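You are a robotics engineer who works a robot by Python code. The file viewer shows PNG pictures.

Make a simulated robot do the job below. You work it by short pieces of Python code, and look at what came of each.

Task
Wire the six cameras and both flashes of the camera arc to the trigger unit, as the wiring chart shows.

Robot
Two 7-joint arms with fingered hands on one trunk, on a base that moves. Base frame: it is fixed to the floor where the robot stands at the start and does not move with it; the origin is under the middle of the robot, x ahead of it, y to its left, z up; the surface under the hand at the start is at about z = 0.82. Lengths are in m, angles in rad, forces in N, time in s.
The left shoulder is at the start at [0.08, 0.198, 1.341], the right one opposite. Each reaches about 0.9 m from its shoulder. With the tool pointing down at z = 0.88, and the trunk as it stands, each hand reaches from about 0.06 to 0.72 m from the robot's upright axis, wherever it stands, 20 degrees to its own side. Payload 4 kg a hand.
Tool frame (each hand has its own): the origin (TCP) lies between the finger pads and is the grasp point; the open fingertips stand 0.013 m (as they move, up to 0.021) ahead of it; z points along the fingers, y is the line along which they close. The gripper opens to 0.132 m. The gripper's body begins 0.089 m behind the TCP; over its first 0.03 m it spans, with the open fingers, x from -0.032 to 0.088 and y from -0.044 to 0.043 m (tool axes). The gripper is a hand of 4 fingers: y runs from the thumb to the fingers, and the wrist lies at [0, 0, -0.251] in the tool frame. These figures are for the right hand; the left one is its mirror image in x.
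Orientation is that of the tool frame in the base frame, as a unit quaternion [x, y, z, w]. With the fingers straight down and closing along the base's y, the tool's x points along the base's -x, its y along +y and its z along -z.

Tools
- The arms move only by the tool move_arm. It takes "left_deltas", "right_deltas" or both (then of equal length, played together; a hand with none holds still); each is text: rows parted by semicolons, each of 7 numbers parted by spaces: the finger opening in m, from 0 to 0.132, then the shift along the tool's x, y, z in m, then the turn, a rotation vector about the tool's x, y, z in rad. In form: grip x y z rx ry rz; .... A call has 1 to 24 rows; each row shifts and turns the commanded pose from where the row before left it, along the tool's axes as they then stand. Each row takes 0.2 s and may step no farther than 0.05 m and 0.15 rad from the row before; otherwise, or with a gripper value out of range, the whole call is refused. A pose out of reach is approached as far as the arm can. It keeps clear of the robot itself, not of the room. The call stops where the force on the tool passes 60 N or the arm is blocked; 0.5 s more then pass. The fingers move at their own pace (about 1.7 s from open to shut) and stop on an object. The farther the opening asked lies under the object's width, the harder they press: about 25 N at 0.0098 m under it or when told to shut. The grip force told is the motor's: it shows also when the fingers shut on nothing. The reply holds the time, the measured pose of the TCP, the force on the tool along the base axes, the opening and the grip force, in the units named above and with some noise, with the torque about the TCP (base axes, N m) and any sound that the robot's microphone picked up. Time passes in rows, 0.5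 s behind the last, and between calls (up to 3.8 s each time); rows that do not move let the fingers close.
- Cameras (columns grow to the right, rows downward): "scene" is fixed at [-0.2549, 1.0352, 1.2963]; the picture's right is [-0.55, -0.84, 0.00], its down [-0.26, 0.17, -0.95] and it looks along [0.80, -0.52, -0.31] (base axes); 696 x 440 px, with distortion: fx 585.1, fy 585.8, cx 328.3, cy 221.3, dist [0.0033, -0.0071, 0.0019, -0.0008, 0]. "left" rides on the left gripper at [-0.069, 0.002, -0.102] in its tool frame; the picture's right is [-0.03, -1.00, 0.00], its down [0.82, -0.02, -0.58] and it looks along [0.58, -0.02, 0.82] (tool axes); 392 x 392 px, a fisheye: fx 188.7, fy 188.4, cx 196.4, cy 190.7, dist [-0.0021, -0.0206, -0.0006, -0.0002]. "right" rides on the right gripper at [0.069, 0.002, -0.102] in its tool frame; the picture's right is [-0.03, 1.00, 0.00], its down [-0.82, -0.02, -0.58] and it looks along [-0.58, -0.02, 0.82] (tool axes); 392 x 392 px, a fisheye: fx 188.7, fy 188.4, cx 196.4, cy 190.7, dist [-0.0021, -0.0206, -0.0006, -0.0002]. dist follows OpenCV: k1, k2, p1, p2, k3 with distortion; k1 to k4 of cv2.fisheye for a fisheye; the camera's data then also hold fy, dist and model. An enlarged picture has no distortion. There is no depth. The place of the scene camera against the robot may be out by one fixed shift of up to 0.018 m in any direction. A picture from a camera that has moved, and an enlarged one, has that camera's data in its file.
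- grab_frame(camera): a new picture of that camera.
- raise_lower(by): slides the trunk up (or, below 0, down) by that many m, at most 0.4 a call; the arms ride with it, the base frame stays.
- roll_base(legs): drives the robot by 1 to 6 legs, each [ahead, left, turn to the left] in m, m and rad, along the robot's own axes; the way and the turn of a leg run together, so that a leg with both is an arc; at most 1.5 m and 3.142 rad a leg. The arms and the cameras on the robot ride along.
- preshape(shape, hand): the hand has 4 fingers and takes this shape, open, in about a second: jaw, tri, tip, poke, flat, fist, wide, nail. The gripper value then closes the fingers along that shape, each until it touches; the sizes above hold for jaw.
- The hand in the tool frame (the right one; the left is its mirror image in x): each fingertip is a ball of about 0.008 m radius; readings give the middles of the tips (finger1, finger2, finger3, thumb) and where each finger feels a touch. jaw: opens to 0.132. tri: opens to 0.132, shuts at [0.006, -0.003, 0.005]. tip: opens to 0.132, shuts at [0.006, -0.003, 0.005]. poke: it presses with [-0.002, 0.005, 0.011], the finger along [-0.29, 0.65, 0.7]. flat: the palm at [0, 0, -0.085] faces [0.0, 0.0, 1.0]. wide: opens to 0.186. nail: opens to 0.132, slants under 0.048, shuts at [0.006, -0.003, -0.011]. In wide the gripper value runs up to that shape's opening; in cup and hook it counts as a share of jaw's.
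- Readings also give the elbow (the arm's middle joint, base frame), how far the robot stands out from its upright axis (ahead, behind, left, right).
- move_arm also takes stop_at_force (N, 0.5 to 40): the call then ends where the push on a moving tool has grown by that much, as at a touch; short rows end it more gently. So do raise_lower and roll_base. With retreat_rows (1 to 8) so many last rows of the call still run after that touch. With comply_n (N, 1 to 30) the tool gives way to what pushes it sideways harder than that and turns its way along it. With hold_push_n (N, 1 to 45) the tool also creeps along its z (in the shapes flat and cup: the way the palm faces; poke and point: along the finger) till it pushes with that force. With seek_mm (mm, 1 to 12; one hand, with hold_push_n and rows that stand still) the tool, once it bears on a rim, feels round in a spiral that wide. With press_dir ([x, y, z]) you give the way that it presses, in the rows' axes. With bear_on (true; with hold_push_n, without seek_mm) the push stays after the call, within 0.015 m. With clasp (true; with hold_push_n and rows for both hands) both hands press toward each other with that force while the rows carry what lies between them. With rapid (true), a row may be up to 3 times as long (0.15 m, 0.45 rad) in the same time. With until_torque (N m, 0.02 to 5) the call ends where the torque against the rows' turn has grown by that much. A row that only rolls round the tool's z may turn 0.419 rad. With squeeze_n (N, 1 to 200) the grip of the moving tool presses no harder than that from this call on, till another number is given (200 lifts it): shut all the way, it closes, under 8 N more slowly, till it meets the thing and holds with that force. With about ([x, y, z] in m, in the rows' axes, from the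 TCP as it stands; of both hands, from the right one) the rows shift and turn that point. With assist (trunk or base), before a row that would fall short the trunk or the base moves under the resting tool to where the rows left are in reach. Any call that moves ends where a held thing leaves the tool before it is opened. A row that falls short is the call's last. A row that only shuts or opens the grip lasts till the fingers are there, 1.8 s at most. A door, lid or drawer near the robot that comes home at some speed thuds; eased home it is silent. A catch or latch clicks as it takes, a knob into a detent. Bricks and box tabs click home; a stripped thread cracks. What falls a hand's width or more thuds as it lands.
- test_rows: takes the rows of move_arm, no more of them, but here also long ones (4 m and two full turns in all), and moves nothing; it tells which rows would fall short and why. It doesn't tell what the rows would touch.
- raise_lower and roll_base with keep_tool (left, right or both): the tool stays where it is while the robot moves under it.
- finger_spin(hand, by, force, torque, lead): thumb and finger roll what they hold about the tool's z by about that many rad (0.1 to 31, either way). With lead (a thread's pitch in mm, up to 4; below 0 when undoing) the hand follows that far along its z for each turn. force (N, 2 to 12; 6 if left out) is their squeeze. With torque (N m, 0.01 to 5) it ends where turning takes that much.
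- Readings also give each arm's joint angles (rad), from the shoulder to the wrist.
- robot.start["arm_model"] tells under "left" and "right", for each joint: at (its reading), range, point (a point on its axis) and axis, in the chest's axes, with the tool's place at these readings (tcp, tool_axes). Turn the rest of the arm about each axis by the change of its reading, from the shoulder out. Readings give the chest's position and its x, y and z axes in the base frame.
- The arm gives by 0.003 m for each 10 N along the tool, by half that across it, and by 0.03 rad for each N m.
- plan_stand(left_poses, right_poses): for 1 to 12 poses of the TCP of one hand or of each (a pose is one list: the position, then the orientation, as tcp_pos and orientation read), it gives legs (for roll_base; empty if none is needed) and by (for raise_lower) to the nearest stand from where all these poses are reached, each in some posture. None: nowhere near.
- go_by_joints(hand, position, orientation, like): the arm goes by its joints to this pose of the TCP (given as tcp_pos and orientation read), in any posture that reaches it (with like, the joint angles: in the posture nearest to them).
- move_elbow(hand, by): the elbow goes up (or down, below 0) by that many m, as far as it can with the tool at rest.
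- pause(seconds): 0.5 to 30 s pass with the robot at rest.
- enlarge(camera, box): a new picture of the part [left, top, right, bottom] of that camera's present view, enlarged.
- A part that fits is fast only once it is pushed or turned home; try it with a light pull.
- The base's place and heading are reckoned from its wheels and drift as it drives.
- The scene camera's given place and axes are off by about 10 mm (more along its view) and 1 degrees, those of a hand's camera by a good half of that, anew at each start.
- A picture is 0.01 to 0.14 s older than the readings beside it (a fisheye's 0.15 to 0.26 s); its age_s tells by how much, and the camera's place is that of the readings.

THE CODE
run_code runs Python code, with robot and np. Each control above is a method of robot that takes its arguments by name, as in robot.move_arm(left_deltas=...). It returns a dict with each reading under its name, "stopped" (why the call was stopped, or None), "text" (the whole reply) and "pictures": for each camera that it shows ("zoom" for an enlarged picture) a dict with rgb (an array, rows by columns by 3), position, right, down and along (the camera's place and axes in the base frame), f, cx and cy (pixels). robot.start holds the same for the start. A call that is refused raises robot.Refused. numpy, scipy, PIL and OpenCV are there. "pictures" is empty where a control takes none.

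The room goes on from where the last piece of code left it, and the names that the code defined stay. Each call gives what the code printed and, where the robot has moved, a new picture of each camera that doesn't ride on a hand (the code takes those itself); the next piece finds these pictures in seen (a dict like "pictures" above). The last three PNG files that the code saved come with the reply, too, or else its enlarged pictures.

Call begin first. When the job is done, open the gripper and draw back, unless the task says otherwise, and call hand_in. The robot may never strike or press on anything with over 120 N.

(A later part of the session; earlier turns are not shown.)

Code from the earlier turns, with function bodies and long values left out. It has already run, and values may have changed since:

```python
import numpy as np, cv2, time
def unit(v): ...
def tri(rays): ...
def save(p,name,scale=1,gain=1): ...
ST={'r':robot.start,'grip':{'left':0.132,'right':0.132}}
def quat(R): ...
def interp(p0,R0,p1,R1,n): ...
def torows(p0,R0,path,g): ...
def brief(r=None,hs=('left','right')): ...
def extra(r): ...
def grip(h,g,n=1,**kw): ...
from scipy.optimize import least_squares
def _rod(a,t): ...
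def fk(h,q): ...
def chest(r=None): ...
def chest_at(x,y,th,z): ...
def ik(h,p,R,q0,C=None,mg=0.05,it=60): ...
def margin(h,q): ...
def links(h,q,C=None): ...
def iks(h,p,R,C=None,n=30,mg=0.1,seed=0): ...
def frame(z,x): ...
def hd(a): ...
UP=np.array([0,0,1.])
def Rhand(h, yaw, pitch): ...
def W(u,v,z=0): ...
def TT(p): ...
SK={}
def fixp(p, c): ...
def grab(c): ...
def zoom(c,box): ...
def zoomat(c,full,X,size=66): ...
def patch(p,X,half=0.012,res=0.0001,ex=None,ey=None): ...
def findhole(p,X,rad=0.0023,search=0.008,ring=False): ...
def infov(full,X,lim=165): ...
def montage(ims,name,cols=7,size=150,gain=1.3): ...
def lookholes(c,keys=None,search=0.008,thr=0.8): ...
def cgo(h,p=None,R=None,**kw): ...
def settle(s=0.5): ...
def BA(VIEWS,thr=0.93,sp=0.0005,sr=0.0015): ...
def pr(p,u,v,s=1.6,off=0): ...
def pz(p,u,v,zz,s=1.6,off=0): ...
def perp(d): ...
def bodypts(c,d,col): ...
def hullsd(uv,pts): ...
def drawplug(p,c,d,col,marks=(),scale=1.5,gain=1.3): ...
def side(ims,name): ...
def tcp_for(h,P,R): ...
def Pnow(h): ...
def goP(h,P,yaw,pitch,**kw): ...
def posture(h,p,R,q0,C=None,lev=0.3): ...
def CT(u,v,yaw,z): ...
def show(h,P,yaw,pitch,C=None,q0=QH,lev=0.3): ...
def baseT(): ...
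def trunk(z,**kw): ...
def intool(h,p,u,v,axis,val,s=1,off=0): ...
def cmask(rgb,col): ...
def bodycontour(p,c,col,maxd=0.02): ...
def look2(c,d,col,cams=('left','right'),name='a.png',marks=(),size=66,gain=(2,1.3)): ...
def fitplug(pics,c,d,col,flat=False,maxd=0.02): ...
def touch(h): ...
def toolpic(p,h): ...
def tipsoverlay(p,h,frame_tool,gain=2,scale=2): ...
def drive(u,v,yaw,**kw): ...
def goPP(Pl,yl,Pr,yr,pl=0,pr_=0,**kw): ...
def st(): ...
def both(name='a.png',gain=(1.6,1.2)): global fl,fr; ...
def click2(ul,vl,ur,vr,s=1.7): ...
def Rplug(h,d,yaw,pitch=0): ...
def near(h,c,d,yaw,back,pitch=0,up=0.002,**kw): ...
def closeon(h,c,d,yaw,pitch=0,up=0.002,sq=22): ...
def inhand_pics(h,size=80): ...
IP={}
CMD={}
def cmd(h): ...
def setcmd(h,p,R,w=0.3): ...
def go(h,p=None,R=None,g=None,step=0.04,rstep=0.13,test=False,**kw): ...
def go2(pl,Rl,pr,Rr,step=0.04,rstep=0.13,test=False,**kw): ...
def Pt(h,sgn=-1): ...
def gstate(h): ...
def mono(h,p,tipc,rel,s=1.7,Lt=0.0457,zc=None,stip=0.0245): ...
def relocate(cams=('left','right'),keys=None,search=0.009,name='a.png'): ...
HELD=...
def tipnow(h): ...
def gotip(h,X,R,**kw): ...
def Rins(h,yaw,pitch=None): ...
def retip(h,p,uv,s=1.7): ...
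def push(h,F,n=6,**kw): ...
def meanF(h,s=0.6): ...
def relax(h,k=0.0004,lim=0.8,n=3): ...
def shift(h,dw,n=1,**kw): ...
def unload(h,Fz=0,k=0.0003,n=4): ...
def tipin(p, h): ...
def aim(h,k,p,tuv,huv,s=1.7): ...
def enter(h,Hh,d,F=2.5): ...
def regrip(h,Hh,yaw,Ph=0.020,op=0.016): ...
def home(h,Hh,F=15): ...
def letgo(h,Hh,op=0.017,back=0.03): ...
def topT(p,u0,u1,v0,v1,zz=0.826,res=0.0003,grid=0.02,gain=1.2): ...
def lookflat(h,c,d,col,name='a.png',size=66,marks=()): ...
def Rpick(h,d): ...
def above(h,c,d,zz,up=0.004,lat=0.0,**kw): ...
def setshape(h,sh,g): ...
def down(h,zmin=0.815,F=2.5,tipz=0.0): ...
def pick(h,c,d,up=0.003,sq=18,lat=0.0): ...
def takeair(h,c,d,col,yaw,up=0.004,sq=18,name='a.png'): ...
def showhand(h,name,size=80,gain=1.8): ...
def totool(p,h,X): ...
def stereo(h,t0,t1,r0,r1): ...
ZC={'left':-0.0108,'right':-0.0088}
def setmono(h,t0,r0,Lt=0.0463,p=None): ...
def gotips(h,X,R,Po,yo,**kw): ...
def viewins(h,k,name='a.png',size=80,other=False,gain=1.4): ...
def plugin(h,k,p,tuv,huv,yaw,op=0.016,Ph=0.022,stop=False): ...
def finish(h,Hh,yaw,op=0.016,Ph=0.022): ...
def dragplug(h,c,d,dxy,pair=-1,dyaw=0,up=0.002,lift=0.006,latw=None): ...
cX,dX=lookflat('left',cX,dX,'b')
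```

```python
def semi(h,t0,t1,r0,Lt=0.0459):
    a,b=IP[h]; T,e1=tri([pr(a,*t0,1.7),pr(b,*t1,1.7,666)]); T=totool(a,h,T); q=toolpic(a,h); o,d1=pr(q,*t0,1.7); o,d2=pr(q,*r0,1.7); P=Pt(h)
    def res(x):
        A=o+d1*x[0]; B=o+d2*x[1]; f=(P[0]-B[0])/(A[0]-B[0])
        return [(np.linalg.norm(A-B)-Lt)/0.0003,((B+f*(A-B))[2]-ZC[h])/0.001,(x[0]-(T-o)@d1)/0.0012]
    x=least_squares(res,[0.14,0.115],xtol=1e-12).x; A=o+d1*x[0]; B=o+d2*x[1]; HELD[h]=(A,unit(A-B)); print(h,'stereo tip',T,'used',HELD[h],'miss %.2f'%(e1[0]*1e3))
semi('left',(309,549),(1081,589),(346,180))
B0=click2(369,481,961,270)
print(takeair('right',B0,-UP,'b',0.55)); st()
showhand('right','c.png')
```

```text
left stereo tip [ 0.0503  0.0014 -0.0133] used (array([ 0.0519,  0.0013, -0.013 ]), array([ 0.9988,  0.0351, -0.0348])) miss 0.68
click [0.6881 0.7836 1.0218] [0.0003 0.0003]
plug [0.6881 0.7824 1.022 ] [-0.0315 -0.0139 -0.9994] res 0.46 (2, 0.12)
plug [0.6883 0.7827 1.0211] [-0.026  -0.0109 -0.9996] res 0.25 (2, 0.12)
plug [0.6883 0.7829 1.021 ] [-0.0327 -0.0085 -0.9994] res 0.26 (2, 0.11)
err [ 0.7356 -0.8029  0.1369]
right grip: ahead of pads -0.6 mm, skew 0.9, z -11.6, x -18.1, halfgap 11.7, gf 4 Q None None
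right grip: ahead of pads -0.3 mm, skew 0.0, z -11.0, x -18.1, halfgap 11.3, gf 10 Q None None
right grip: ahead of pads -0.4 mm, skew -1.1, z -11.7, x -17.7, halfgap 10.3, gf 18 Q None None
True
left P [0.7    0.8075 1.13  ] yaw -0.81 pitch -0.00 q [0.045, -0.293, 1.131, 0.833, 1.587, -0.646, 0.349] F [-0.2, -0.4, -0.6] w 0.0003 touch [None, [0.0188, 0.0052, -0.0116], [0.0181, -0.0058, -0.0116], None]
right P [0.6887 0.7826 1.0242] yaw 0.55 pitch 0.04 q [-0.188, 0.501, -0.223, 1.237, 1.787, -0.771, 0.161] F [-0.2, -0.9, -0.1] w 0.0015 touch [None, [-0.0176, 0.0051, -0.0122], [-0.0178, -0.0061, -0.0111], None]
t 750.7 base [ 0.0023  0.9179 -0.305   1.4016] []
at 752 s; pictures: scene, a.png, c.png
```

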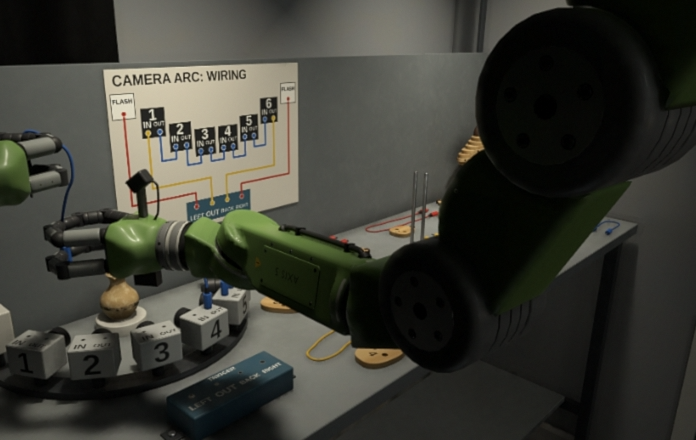

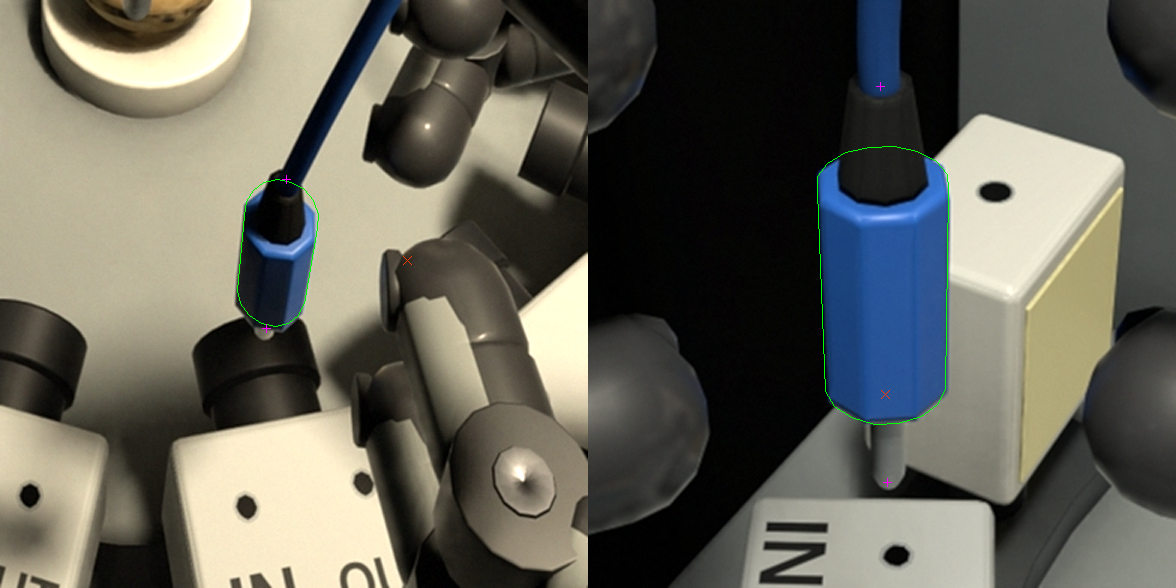

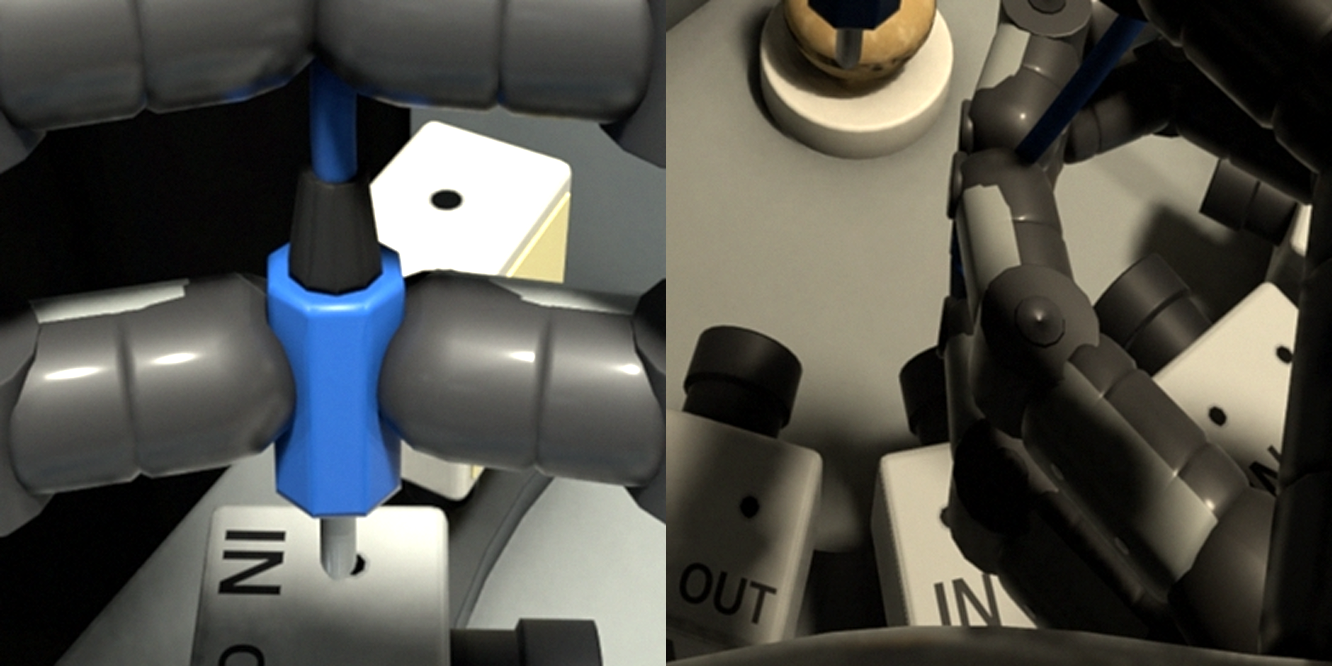

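```python
st()
setmono('right',(338,562),(333,178))
print(HELD)
showhand('right','a.png')
showhand('left','b.png')
```

```text
left P [0.7    0.8075 1.13  ] yaw -0.81 pitch -0.00 q [0.045, -0.293, 1.131, 0.833, 1.587, -0.646, 0.349] F [-0.2, -0.4, -0.6] w 0.0003 touch [None, [0.0188, 0.0052, -0.0116], [0.0181, -0.0058, -0.0116], None]
right P [0.6887 0.7826 1.0242] yaw 0.55 pitch 0.04 q [-0.188, 0.501, -0.223, 1.237, 1.787, -0.771, 0.161] F [-0.2, -0.9, -0.1] w 0.0015 touch [None, [-0.0176, 0.0051, -0.0122], [-0.0178, -0.0061, -0.0111], None]
t 750.7 base [ 0.0023  0.9179 -0.305   1.4016] []
right mono (array([-0.0431, -0.0012, -0.0089]), array([-0.9999, -0.0125, -0.0053]))
{'left': (array([ 0.0519,  0.0013, -0.013 ]), array([ 0.9988,  0.0351, -0.0348])), 'right': (array([-0.0431, -0.0012, -0.0089]), array([-0.9999, -0.0125, -0.0053]))}
at 752 s; pictures: a.png, b.png
```

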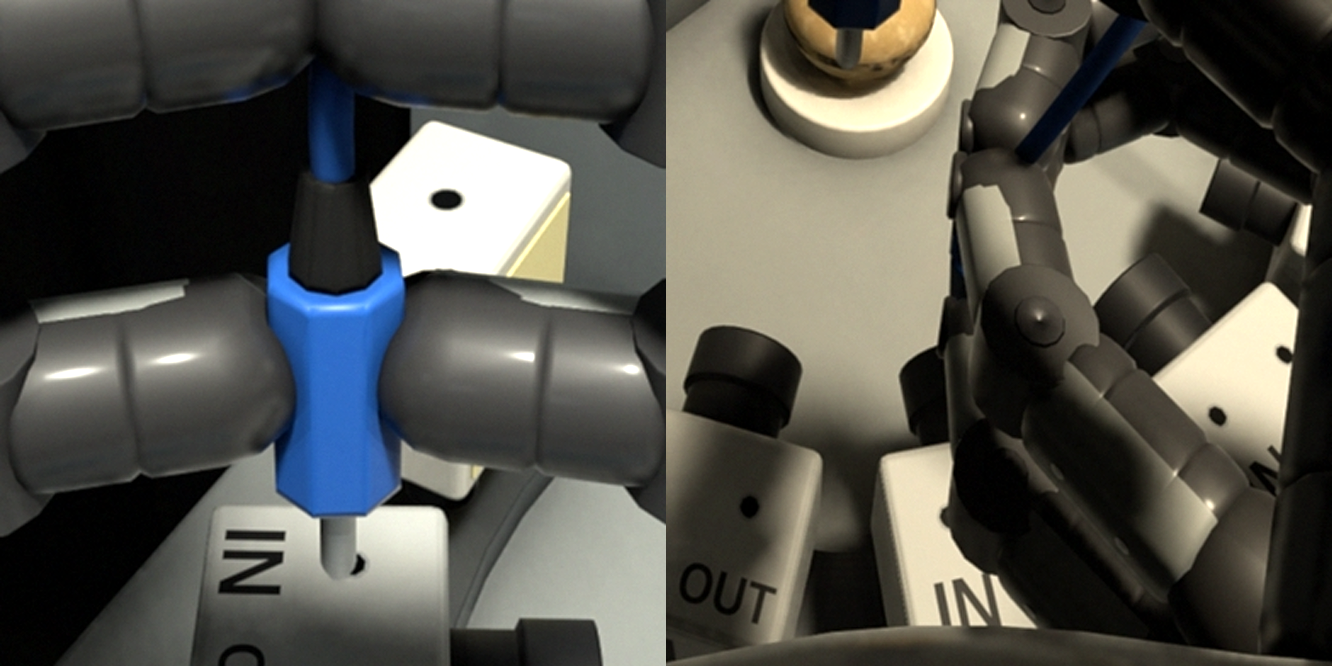

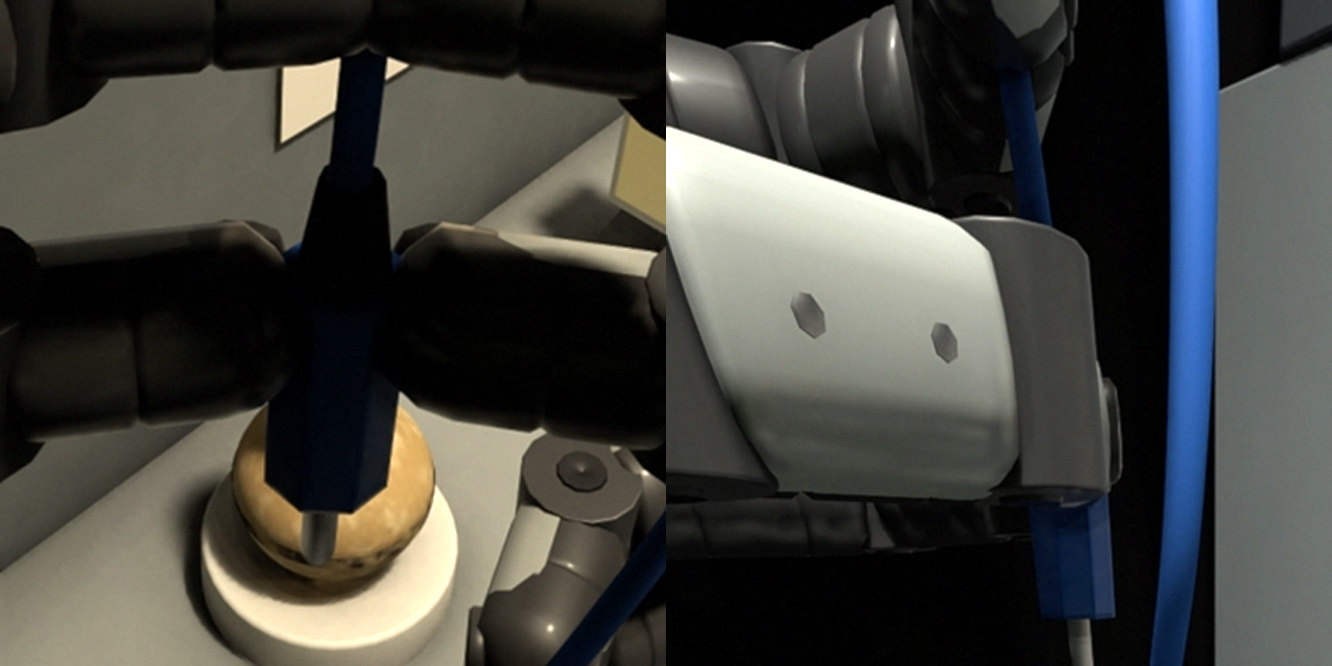

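```python
import inspect
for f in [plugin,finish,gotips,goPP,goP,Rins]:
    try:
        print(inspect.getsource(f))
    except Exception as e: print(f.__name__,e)
p=grab('scene')
save(p['rgb'],'a.png') if 'save' in globals() else None
both('b.png')
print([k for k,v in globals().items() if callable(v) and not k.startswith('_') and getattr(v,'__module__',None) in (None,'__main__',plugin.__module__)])
```

```text
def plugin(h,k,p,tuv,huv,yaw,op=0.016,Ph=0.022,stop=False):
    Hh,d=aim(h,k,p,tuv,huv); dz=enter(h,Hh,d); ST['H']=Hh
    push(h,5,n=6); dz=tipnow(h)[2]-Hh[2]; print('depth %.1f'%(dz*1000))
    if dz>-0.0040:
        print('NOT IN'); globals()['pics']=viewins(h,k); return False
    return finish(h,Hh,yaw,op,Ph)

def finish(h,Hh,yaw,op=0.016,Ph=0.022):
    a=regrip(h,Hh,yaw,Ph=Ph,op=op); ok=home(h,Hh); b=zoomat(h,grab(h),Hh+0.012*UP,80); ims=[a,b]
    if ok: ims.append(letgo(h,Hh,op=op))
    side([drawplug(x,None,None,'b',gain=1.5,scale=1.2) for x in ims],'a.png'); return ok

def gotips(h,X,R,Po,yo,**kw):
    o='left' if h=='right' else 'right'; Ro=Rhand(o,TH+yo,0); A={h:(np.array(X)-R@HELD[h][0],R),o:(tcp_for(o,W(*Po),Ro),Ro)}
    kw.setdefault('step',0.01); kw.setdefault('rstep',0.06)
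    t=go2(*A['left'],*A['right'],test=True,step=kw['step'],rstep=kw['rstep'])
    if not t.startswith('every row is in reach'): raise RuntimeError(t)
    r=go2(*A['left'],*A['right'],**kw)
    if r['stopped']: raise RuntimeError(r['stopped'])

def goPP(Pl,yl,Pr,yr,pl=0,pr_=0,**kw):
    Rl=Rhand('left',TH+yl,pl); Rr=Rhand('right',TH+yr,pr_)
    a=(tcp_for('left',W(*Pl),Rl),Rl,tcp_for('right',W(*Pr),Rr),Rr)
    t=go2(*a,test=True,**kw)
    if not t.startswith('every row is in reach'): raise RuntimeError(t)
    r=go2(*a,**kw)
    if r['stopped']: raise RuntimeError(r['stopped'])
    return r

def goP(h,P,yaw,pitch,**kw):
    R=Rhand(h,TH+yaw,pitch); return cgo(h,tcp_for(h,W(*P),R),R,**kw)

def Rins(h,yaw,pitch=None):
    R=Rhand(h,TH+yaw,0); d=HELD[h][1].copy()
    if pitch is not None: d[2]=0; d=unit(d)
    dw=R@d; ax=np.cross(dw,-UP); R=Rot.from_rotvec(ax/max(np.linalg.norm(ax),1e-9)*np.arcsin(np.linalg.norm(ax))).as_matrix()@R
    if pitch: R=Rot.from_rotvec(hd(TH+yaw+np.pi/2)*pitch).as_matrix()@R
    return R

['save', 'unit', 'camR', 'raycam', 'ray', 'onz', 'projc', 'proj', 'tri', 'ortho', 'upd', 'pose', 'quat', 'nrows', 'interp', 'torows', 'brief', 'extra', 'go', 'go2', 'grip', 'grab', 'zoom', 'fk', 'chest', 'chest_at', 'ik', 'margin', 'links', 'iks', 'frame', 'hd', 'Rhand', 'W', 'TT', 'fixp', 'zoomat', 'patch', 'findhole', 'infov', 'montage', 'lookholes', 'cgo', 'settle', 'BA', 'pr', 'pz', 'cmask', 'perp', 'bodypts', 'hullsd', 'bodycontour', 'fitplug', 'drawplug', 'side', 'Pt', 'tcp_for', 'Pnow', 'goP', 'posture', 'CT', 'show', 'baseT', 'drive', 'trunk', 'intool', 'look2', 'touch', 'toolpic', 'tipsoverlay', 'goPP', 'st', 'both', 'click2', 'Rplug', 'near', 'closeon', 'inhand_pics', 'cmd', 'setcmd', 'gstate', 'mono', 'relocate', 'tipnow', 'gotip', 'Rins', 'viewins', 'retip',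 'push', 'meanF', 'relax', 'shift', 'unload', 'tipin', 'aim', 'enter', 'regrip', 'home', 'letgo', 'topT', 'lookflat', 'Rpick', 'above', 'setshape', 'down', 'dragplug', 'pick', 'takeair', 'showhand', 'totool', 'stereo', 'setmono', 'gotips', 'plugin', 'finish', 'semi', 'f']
at 752 s; pictures: a.png, b.png
```

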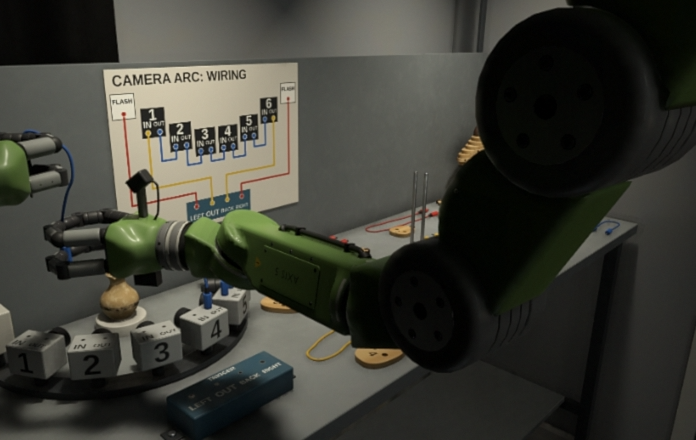

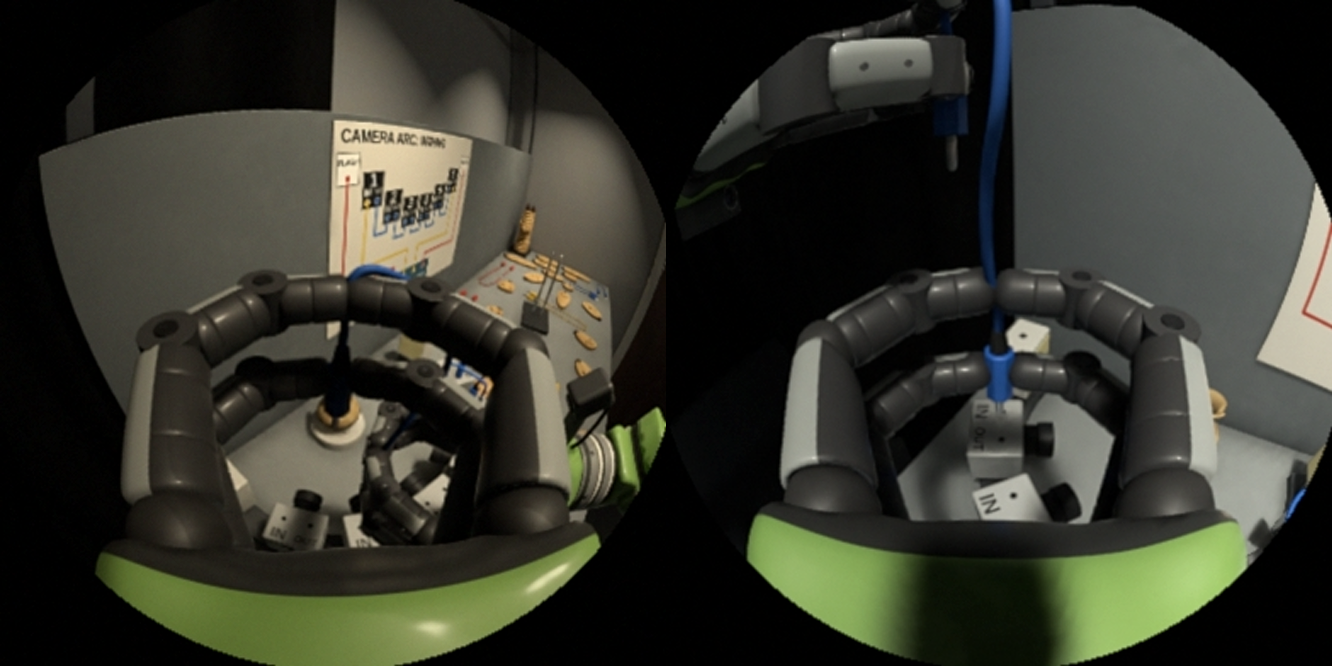

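```python
goPP((0.722,0.815,1.125),-0.87,(0.665,0.735,1.06),0.5,step=0.012,rstep=0.06)
goPP((0.722,0.815,1.09),-0.87,(0.665,0.735,1.09),0.5,step=0.012,rstep=0.06)
gstate('left');gstate('right')
trunk(1.30); settle(); CMD.clear()
st(); gstate('left');gstate('right')
both('a.png')
```

```text
left grip: ahead of pads 0.2 mm, skew -0.8, z -12.1, x 18.6, halfgap 10.6, gf 18 Q None None
right grip: ahead of pads -0.0 mm, skew 0.0, z -11.3, x -18.3, halfgap 10.3, gf 17 Q None None
left P [0.7212 0.8147 0.989 ] yaw -0.87 pitch 0.00 q [0.103, -0.103, 0.923, 0.75, 1.772, -0.777, 0.201] F [-0.8, 0.5, -0.8] w 0.0003 touch [None, [0.0186, 0.0051, -0.0122], [0.0186, -0.0066, -0.0115], None]
right P [0.6648 0.7354 0.9891] yaw 0.50 pitch 0.00 q [-0.098, 0.358, -0.127, 1.515, 1.587, -0.838, 0.487] F [-0.3, 1.0, 0.5] w 0.0013 touch [None, [-0.0176, 0.0048, -0.0112], [-0.0181, -0.0055, -0.011], None]
t 756.7 base [ 0.0023  0.9179 -0.305   1.3023] []
left grip: ahead of pads 0.5 mm, skew -0.7, z -11.8, x 18.6, halfgap 10.6, gf 18 Q None None
right grip: ahead of pads 0.2 mm, skew -0.2, z -11.1, x -17.9, halfgap 10.3, gf 18 Q None None
at 757 s; pictures: scene, a.png
```

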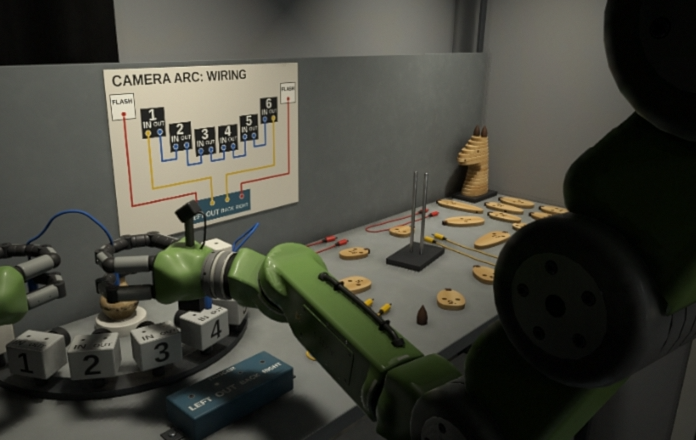

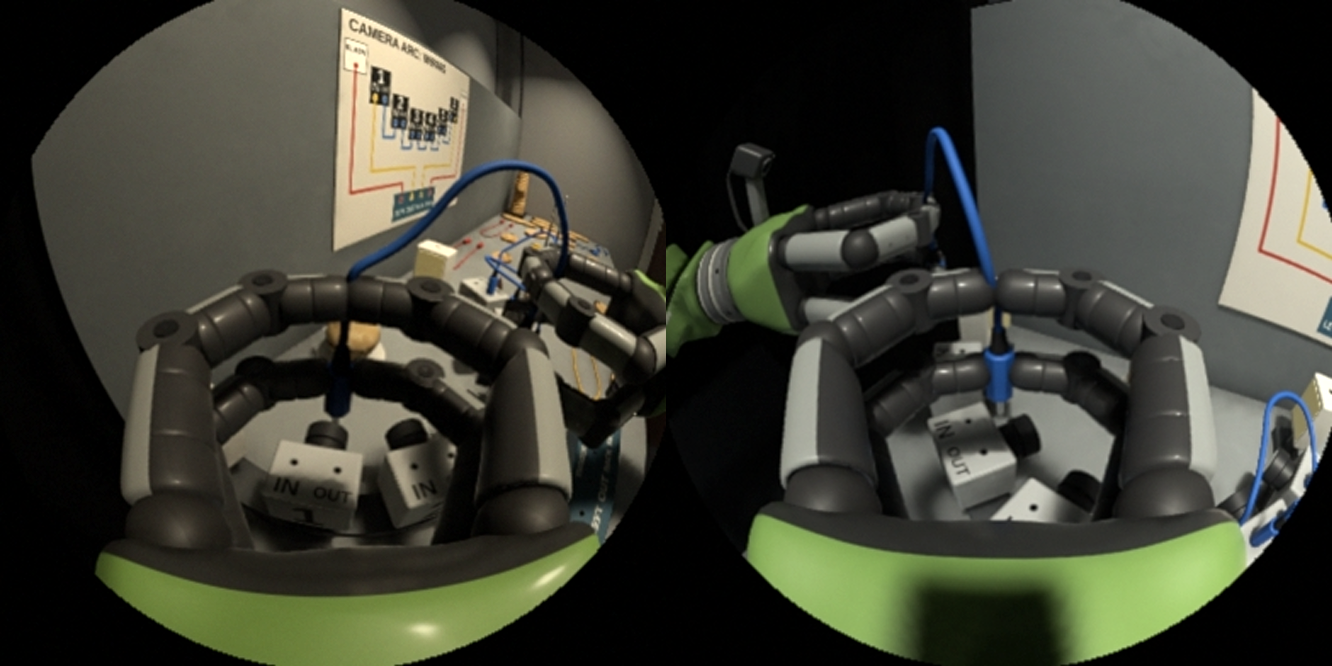

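```python
r=ST['r']; print([k for k in r.keys()])
print('elbows',TT(np.array(r['left_elbow'])),TT(np.array(r['right_elbow'])))
Ri=Rins('left',-0.87)
gotips('left',SK['1O']+0.007*UP,Ri,(0.668,0.738,0.978),0.5); settle()
st(); r=ST['r']; print('elbows',TT(np.array(r['left_elbow'])),TT(np.array(r['right_elbow'])))
pics=viewins('left','1O')
```

```text
['stopped', 'text', 't', 'left_tcp_pos', 'left_orientation', 'left_wrist_force', 'left_mean force', 'left_moment', 'left_gripper_width', 'left_finger_force', 'left_shape', 'left_fingertips', 'left_touch', 'left_joint angles', 'left_elbow', 'right_tcp_pos', 'right_orientation', 'right_wrist_force', 'right_mean force', 'right_moment', 'right_gripper_width', 'right_finger_force', 'right_shape', 'right_fingertips', 'right_touch', 'right_joint angles', 'right_elbow', 'trunk travel left (down, up)', 'robot x, y, heading', 'stands out', 'chest position', 'chest axes', 'stops so far', 'pictures']
elbows [0.2629 1.0591 1.0467] [0.1498 0.6821 0.988 ]
left P [0.7252 0.8143 0.9351] yaw -0.87 pitch -0.04 q [0.105, 0.045, 0.661, 0.714, 2.03, -0.81, -0.038] F [-0.7, -0.6, 0.0] w 0.0003 touch [None, [0.019, 0.0058, -0.0119], [0.0184, -0.007, -0.0119], None]
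right P [0.6682 0.7358 0.9772] yaw 0.50 pitch -0.00 q [-0.105, 0.375, -0.145, 1.468, 1.648, -0.819, 0.394] F [-0.8, 0.1, -0.7] w 0.0013 touch [None, [-0.018, 0.0051, -0.0114], [-0.0181, -0.006, -0.0115], None]
t 758.9 base [ 0.0023  0.9179 -0.305   1.3023] []
elbows [0.2777 1.0559 1.0335] [0.1505 0.6833 0.9892]
at 759 s; pictures: scene, a.png
```

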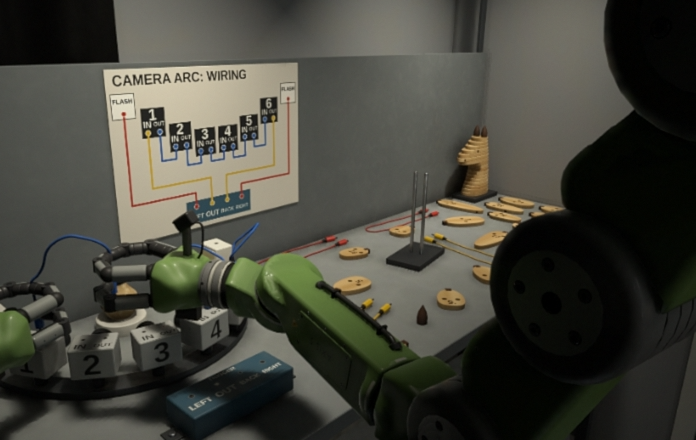

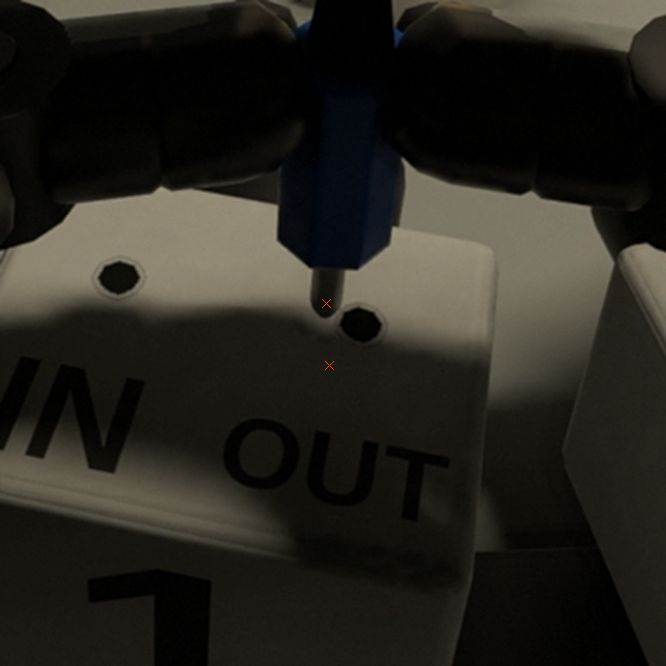

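```python
p=pics[0]
a=pz(p,361,325,SK['1O'][2],1.7); b=pz(p,119,277,SK['1I'][2],1.7)
print((a-SK['1O'])*1000,(b-SK['1I'])*1000,np.linalg.norm(a-b))
relocate(search=0.012,name='b.png')
print((a-SK['1O'])*1000,(b-SK['1I'])*1000)
```

```text
[ 1.9131 -6.1567  0.    ] [ 2.2544 -6.578   0.    ] 0.02795007482699757
shift [ 0.0001 -0.0059] rot -0.0100 [('l6O', [-1.5, 0.8]), ('lFR', [-2.0, 0.9]), ('r3I', [0.3, -0.1])]
[-0.6489 -0.9261  0.    ] [-0.4947 -1.1403  0.    ]
at 759 s; pictures: b.png
```

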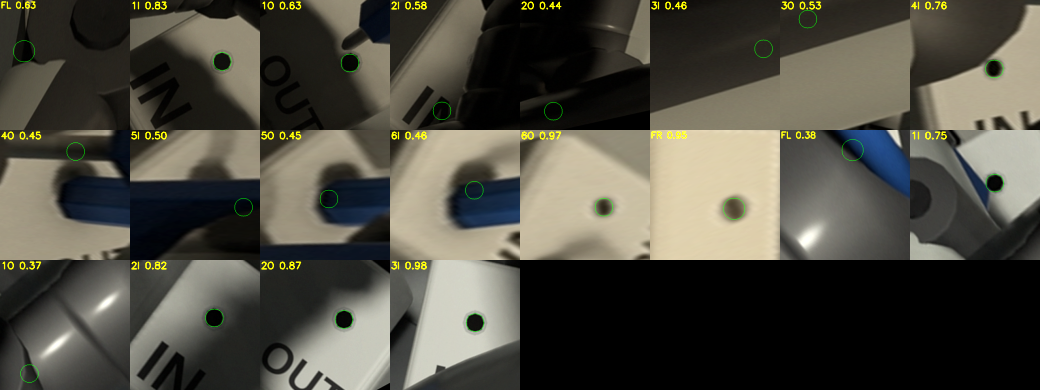

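```python
gotip('left',SK['1O']+0.007*UP+np.array([-0.0005,-0.0008,0]),Ri); settle()
pics=viewins('left','1O',gain=2.2)
```

```text
at 761 s; pictures: scene, a.png
```

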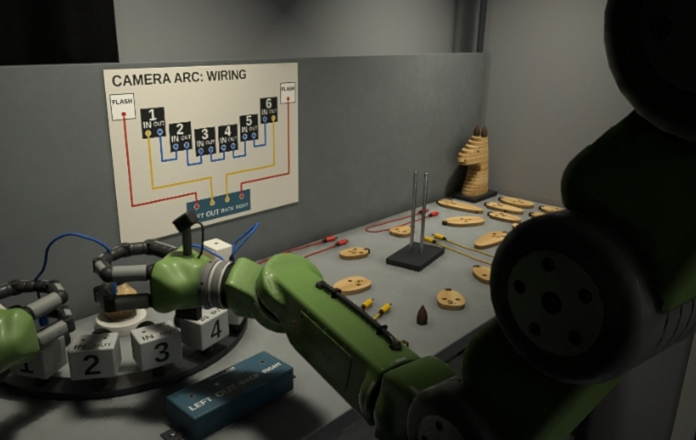

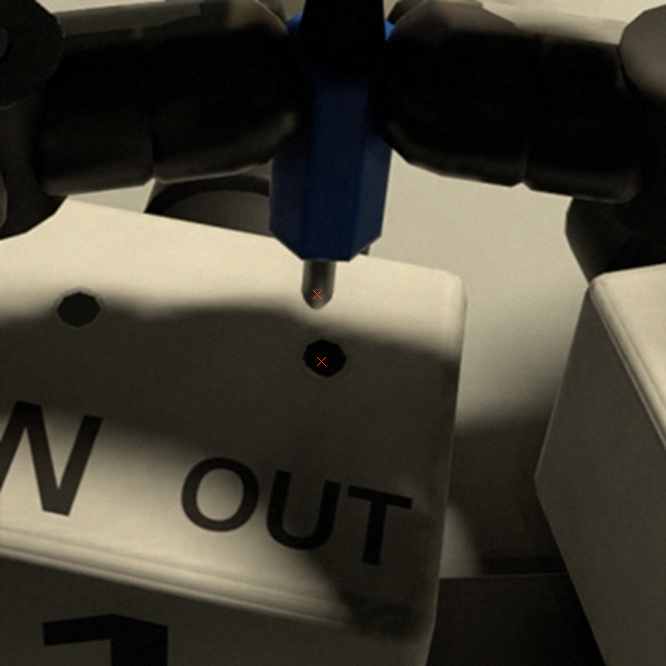

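```python
ok=plugin('left','1O',pics[0],(317,294),(324,358),-0.87); print(ok); st()
```

```text
hole-tip [-2.2858  0.0657 -8.3072] hole-map [ 0.0441 -0.5247  0.    ]
STOP stopped in row 13 (left hand): the force on the tool changed by as much as was asked; the commanded pose now lies on the row's line, as far along as the tool got
tip depth -3.7 F [0.0, 0.53, 0.54]
moved [ 1.  -0.8 -3.7] F [0.14, 0.49, 2.58] [-0.5, 0.7, 4.2] M [0.06, 0.04, 0.0] []
left grip: ahead of pads -0.1 mm, skew 1.0, z -12.4, x 18.8, halfgap 10.6, gf 19 Q None None
depth -7.4
 unloaded F [0.38 0.5  1.54] P z 0.9220
 regrip err [ 0.6206  0.3487 -0.6331]
left grip: ahead of pads -0.6 mm, skew 0.5, z -11.3, x 17.8, halfgap 11.8, gf 5 Q None None
 F [ 0.46 -0.64 -0.12]
moved [ 1.3 -0.9 -7.3] F [-0.24, -0.32, 9.91] [-0.8, -1.6, 16.4] M [0.07, 0.22, 0.04] ['heard: snap']
left grip: ahead of pads 0.3 mm, skew -0.1, z -12.0, x 18.8, halfgap 10.4, gf 24 Q None None
SNAP P above top 15.2 [None, [0.0186, 0.0041, -0.012], [0.0189, -0.0074, -0.0119], None]
 unloaded F [ 0.97 -0.27  5.81] P z 0.9130
True
left P [0.7055 0.8287 0.9119] yaw -0.87 pitch 0.00 q [0.129, -0.031, 0.665, 0.771, 1.977, -0.829, -0.042] F [-0.5, -0.3, 0.2] w 0.0161 touch None
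right P [0.6691 0.7381 0.9776] yaw 0.50 pitch -0.01 q [-0.105, 0.375, -0.145, 1.466, 1.648, -0.819, 0.394] F [-0.5, -0.8, -0.2] w 0.0011 touch [None, [-0.0178, 0.005, -0.0118], [-0.018, -0.0065, -0.0112], None]
t 783.7 base [ 0.0023  0.9179 -0.305   1.3021] []
at 784 s; pictures: scene, a.png
```

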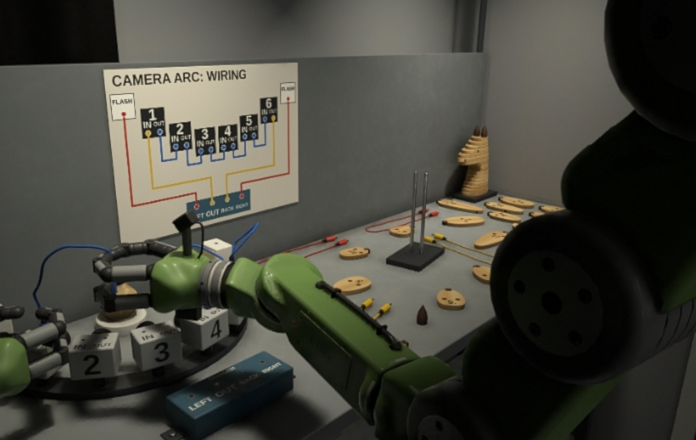

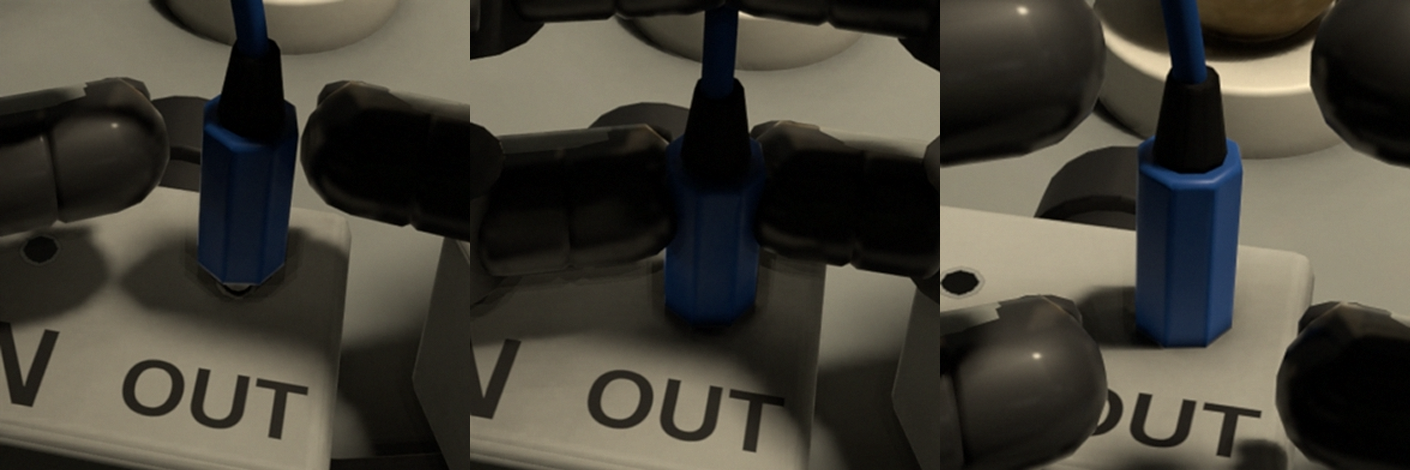

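```python
goP('left',(0.685,0.855,0.935),-0.87,0,step=0.01)
goP('left',(0.655,0.90,1.0),-0.8,0,step=0.02)
showhand('right','b.png')
Ri=Rins('right',0.2)
gotip('right',SK['2I']+0.035*UP,Ri); gotip('right',SK['2I']+0.007*UP,Ri); settle()
st(); gstate('right')
pics=viewins('right','2I')
```

```text
left P [0.6562 0.9007 0.9992] yaw -0.80 pitch -0.00 q [0.267, -0.476, 1.038, 1.096, 1.721, -0.897, 0.356] F [0.3, 0.2, 0.5] w 0.0161 touch None
right P [0.6904 0.7736 0.9307] yaw 0.20 pitch -0.01 q [-0.344, 0.379, -0.206, 1.386, 1.742, -0.187, -0.094] F [0.1, 0.2, 0.4] w 0.0015 touch [None, [-0.0186, 0.0053, -0.0116], [-0.018, -0.0069, -0.0117], None]
t 790.6 base [ 0.0023  0.9179 -0.305   1.3014] []
right grip: ahead of pads -0.4 mm, skew 0.1, z -11.7, x -18.3, halfgap 10.3, gf 18 Q None None
at 791 s; pictures: scene, b.png, a.png
```

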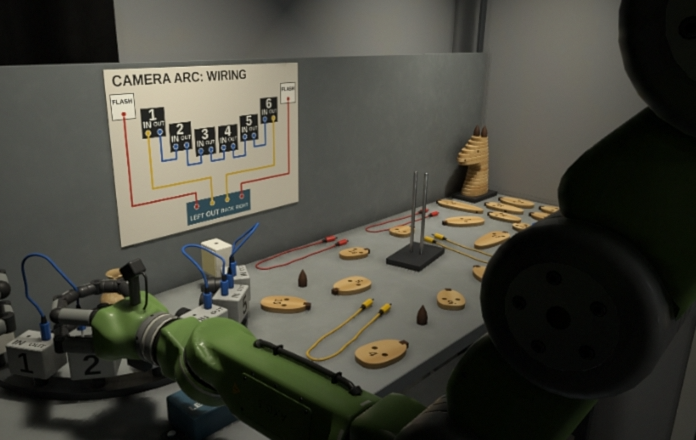

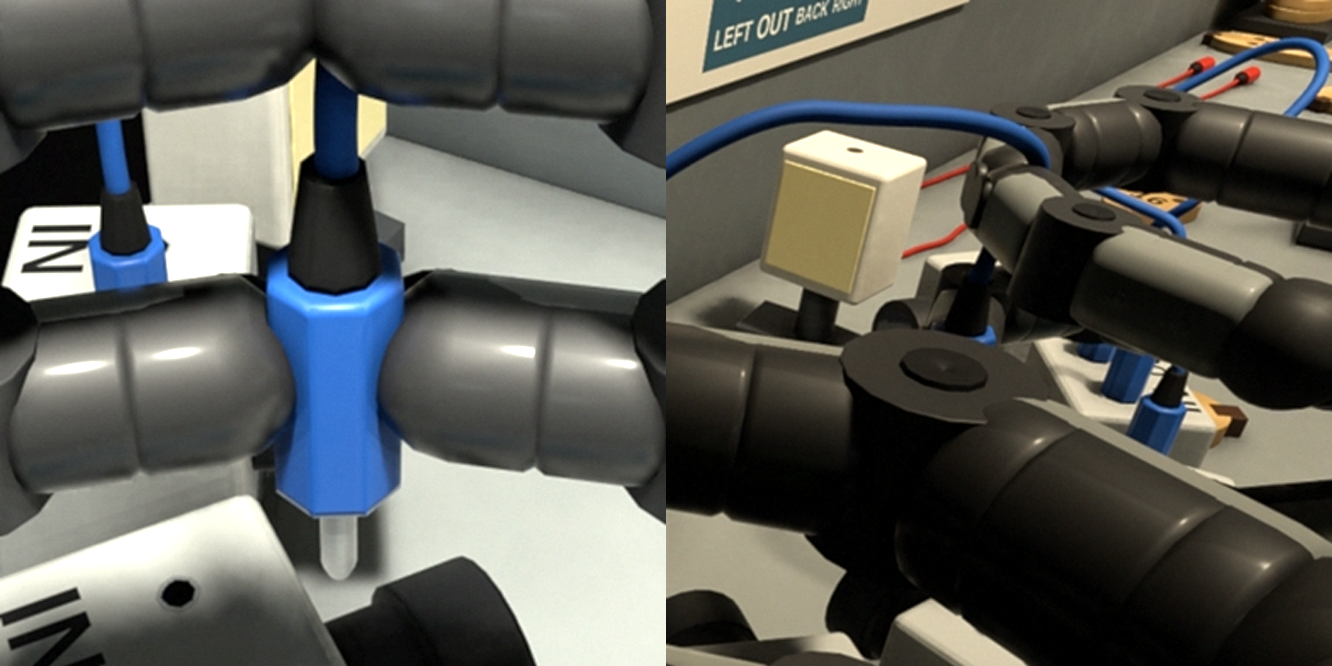

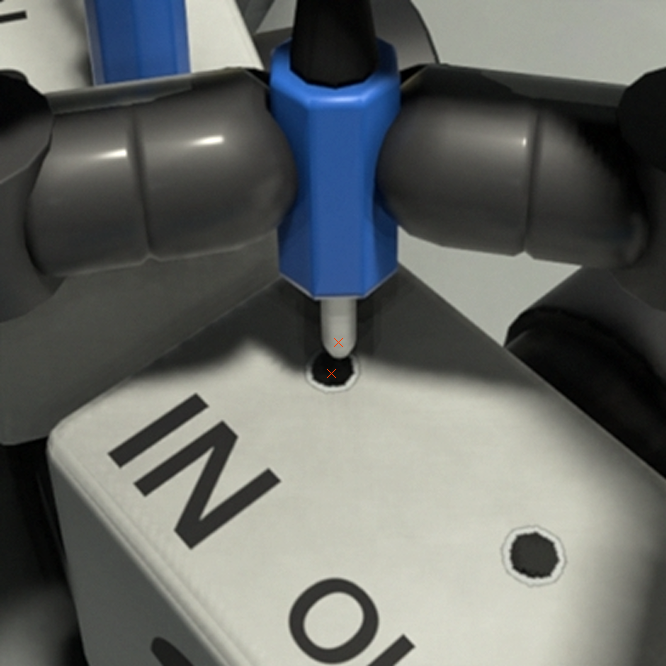

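```python
print(TT(SK['2I']),TT(tipnow('right')))
ok=plugin('right','2I',pics[0],(338,342),(332,370),0.2); print(ok); st()
```

```text
[0.6879 0.7754 0.8971] [0.6893 0.7741 0.9036]
hole-tip [-0.8383  0.3245 -3.6274] hole-map [0.369  0.0958 0.    ]
STOP stopped in row 9 (right hand): the force on the tool changed by as much as was asked; the commanded pose now lies on the row's line, as far along as the tool got
tip depth 0.4 F [0.11, -0.06, 0.98]
moved [-0.4 -1.  -3.8] F [-0.11, -0.14, 2.67] [-1.0, 1.3, 4.1] M [-0.02, 0.05, -0.02] []
right grip: ahead of pads -0.8 mm, skew -0.2, z -12.0, x -17.8, halfgap 10.3, gf 19 Q None None
depth -3.4
NOT IN
False
left P [0.6548 0.9009 0.9995] yaw -0.80 pitch -0.00 q [0.267, -0.476, 1.038, 1.094, 1.721, -0.897, 0.356] F [0.4, 0.0, 0.5] w 0.0161 touch None
right P [0.6887 0.7741 0.9208] yaw 0.20 pitch -0.01 q [-0.344, 0.389, -0.216, 1.346, 1.974, -0.197, -0.326] F [-1.0, 1.3, 4.1] w 0.0015 touch [None, [-0.018, 0.0046, -0.0121], [-0.0177, -0.0049, -0.0119], None]
t 795.6 base [ 0.0023  0.9179 -0.305   1.3023] []
at 796 s; pictures: scene, a.png
```

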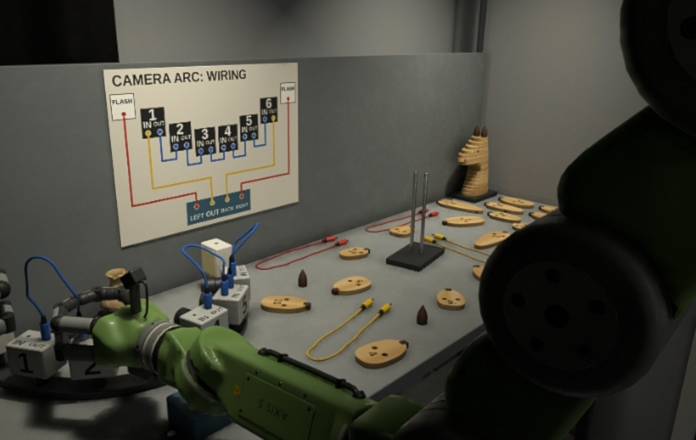

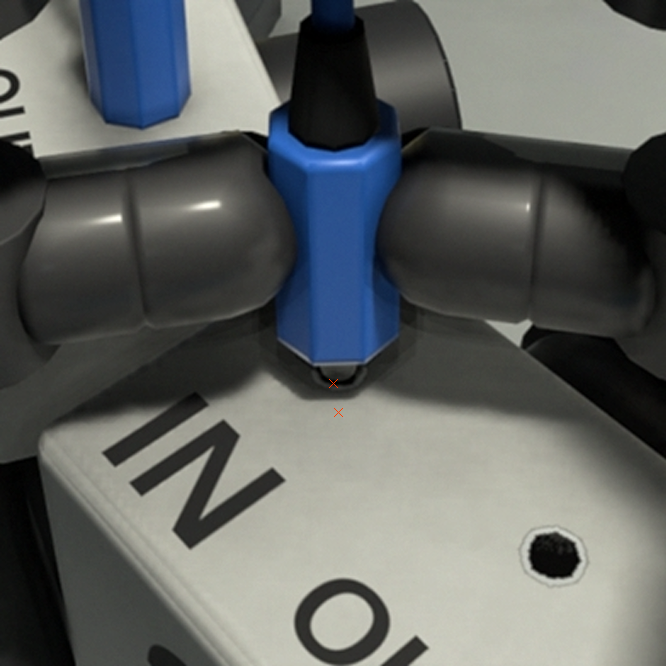

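```python
ok=finish('right',ST['H'],0.2); print(ok); st()
```

```text
unloaded F [-0.02  0.2   1.79] P z 0.9206
 regrip err [ 0.1267  0.6378 -0.1676]
right grip: ahead of pads -0.4 mm, skew 0.2, z -11.3, x -18.6, halfgap 11.8, gf 5 Q None None
 F [ 0.83 -0.09 -0.07]
moved [ 1.9  0.8 -7.1] F [-1.02, -2.09, 10.53] [-2.0, -3.2, 14.7] M [-0.13, 0.2, 0.04] ['heard: snap']
right grip: ahead of pads -0.5 mm, skew 0.7, z -12.1, x -18.2, halfgap 10.7, gf 23 Q None None
SNAP P above top 14.9 [None, [-0.0186, 0.0065, -0.0117], [-0.0178, -0.0052, -0.0124], None]
 unloaded F [0.26 0.01 6.59] P z 0.9125
True
left P [0.6554 0.9006 1.0005] yaw -0.80 pitch -0.00 q [0.267, -0.476, 1.038, 1.094, 1.721, -0.897, 0.356] F [0.3, -0.6, -0.4] w 0.0161 touch None
right P [0.6585 0.768  0.9129] yaw 0.19 pitch -0.00 q [-0.337, 0.279, -0.194, 1.447, 1.89, -0.19, -0.225] F [0.1, 0.4, -0.1] w 0.017 touch None
t 812.8 base [ 0.0023  0.9179 -0.305   1.3021] []
at 813 s; pictures: scene, a.png
```

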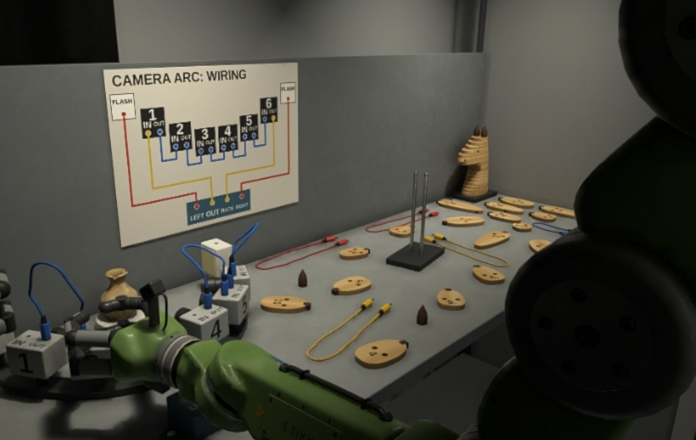

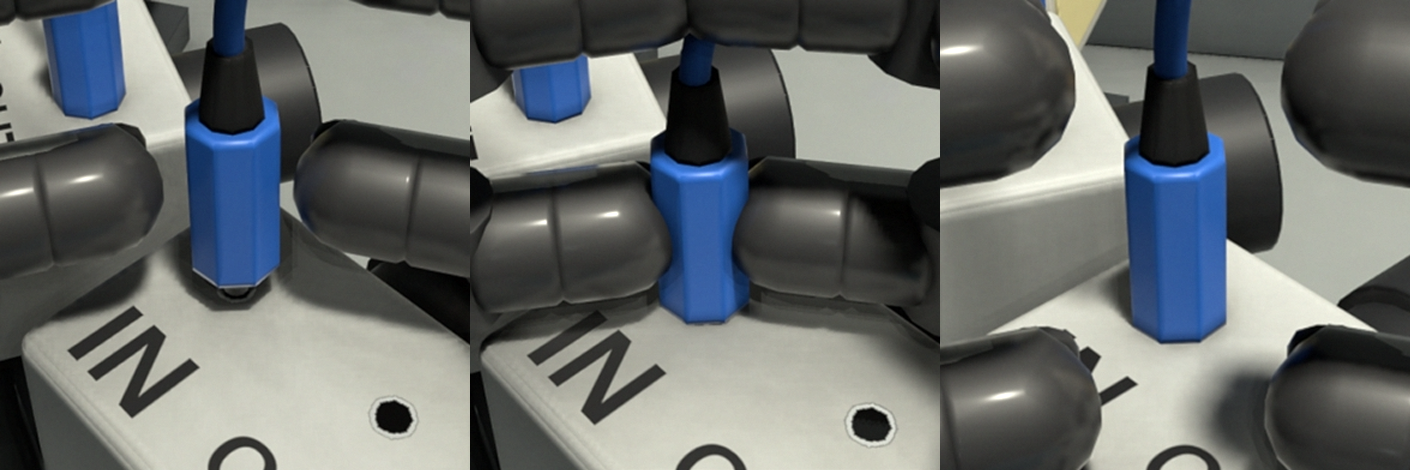

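```python
goP('right',(0.62,0.76,0.94),0.2,0,step=0.01)
goP('right',(0.59,0.75,1.05),0.2,0,step=0.02)
trunk(1.40); settle(); CMD.clear()
st(); both('a.png')
```

```text
left P [0.6558 0.9003 1.1003] yaw -0.80 pitch -0.00 q [0.267, -0.485, 1.056, 1.093, 1.714, -0.897, 0.365] F [-0.2, 1.0, -0.6] w 0.0161 touch None
right P [0.5896 0.7493 1.1498] yaw 0.20 pitch 0.00 q [-0.281, -0.129, 0.283, 1.847, 0.641, -0.555, 1.264] F [-0.3, 0.1, -0.6] w 0.0171 touch None
t 818.5 base [ 0.0023  0.9179 -0.305   1.3994] []
at 819 s; pictures: scene, a.png
```

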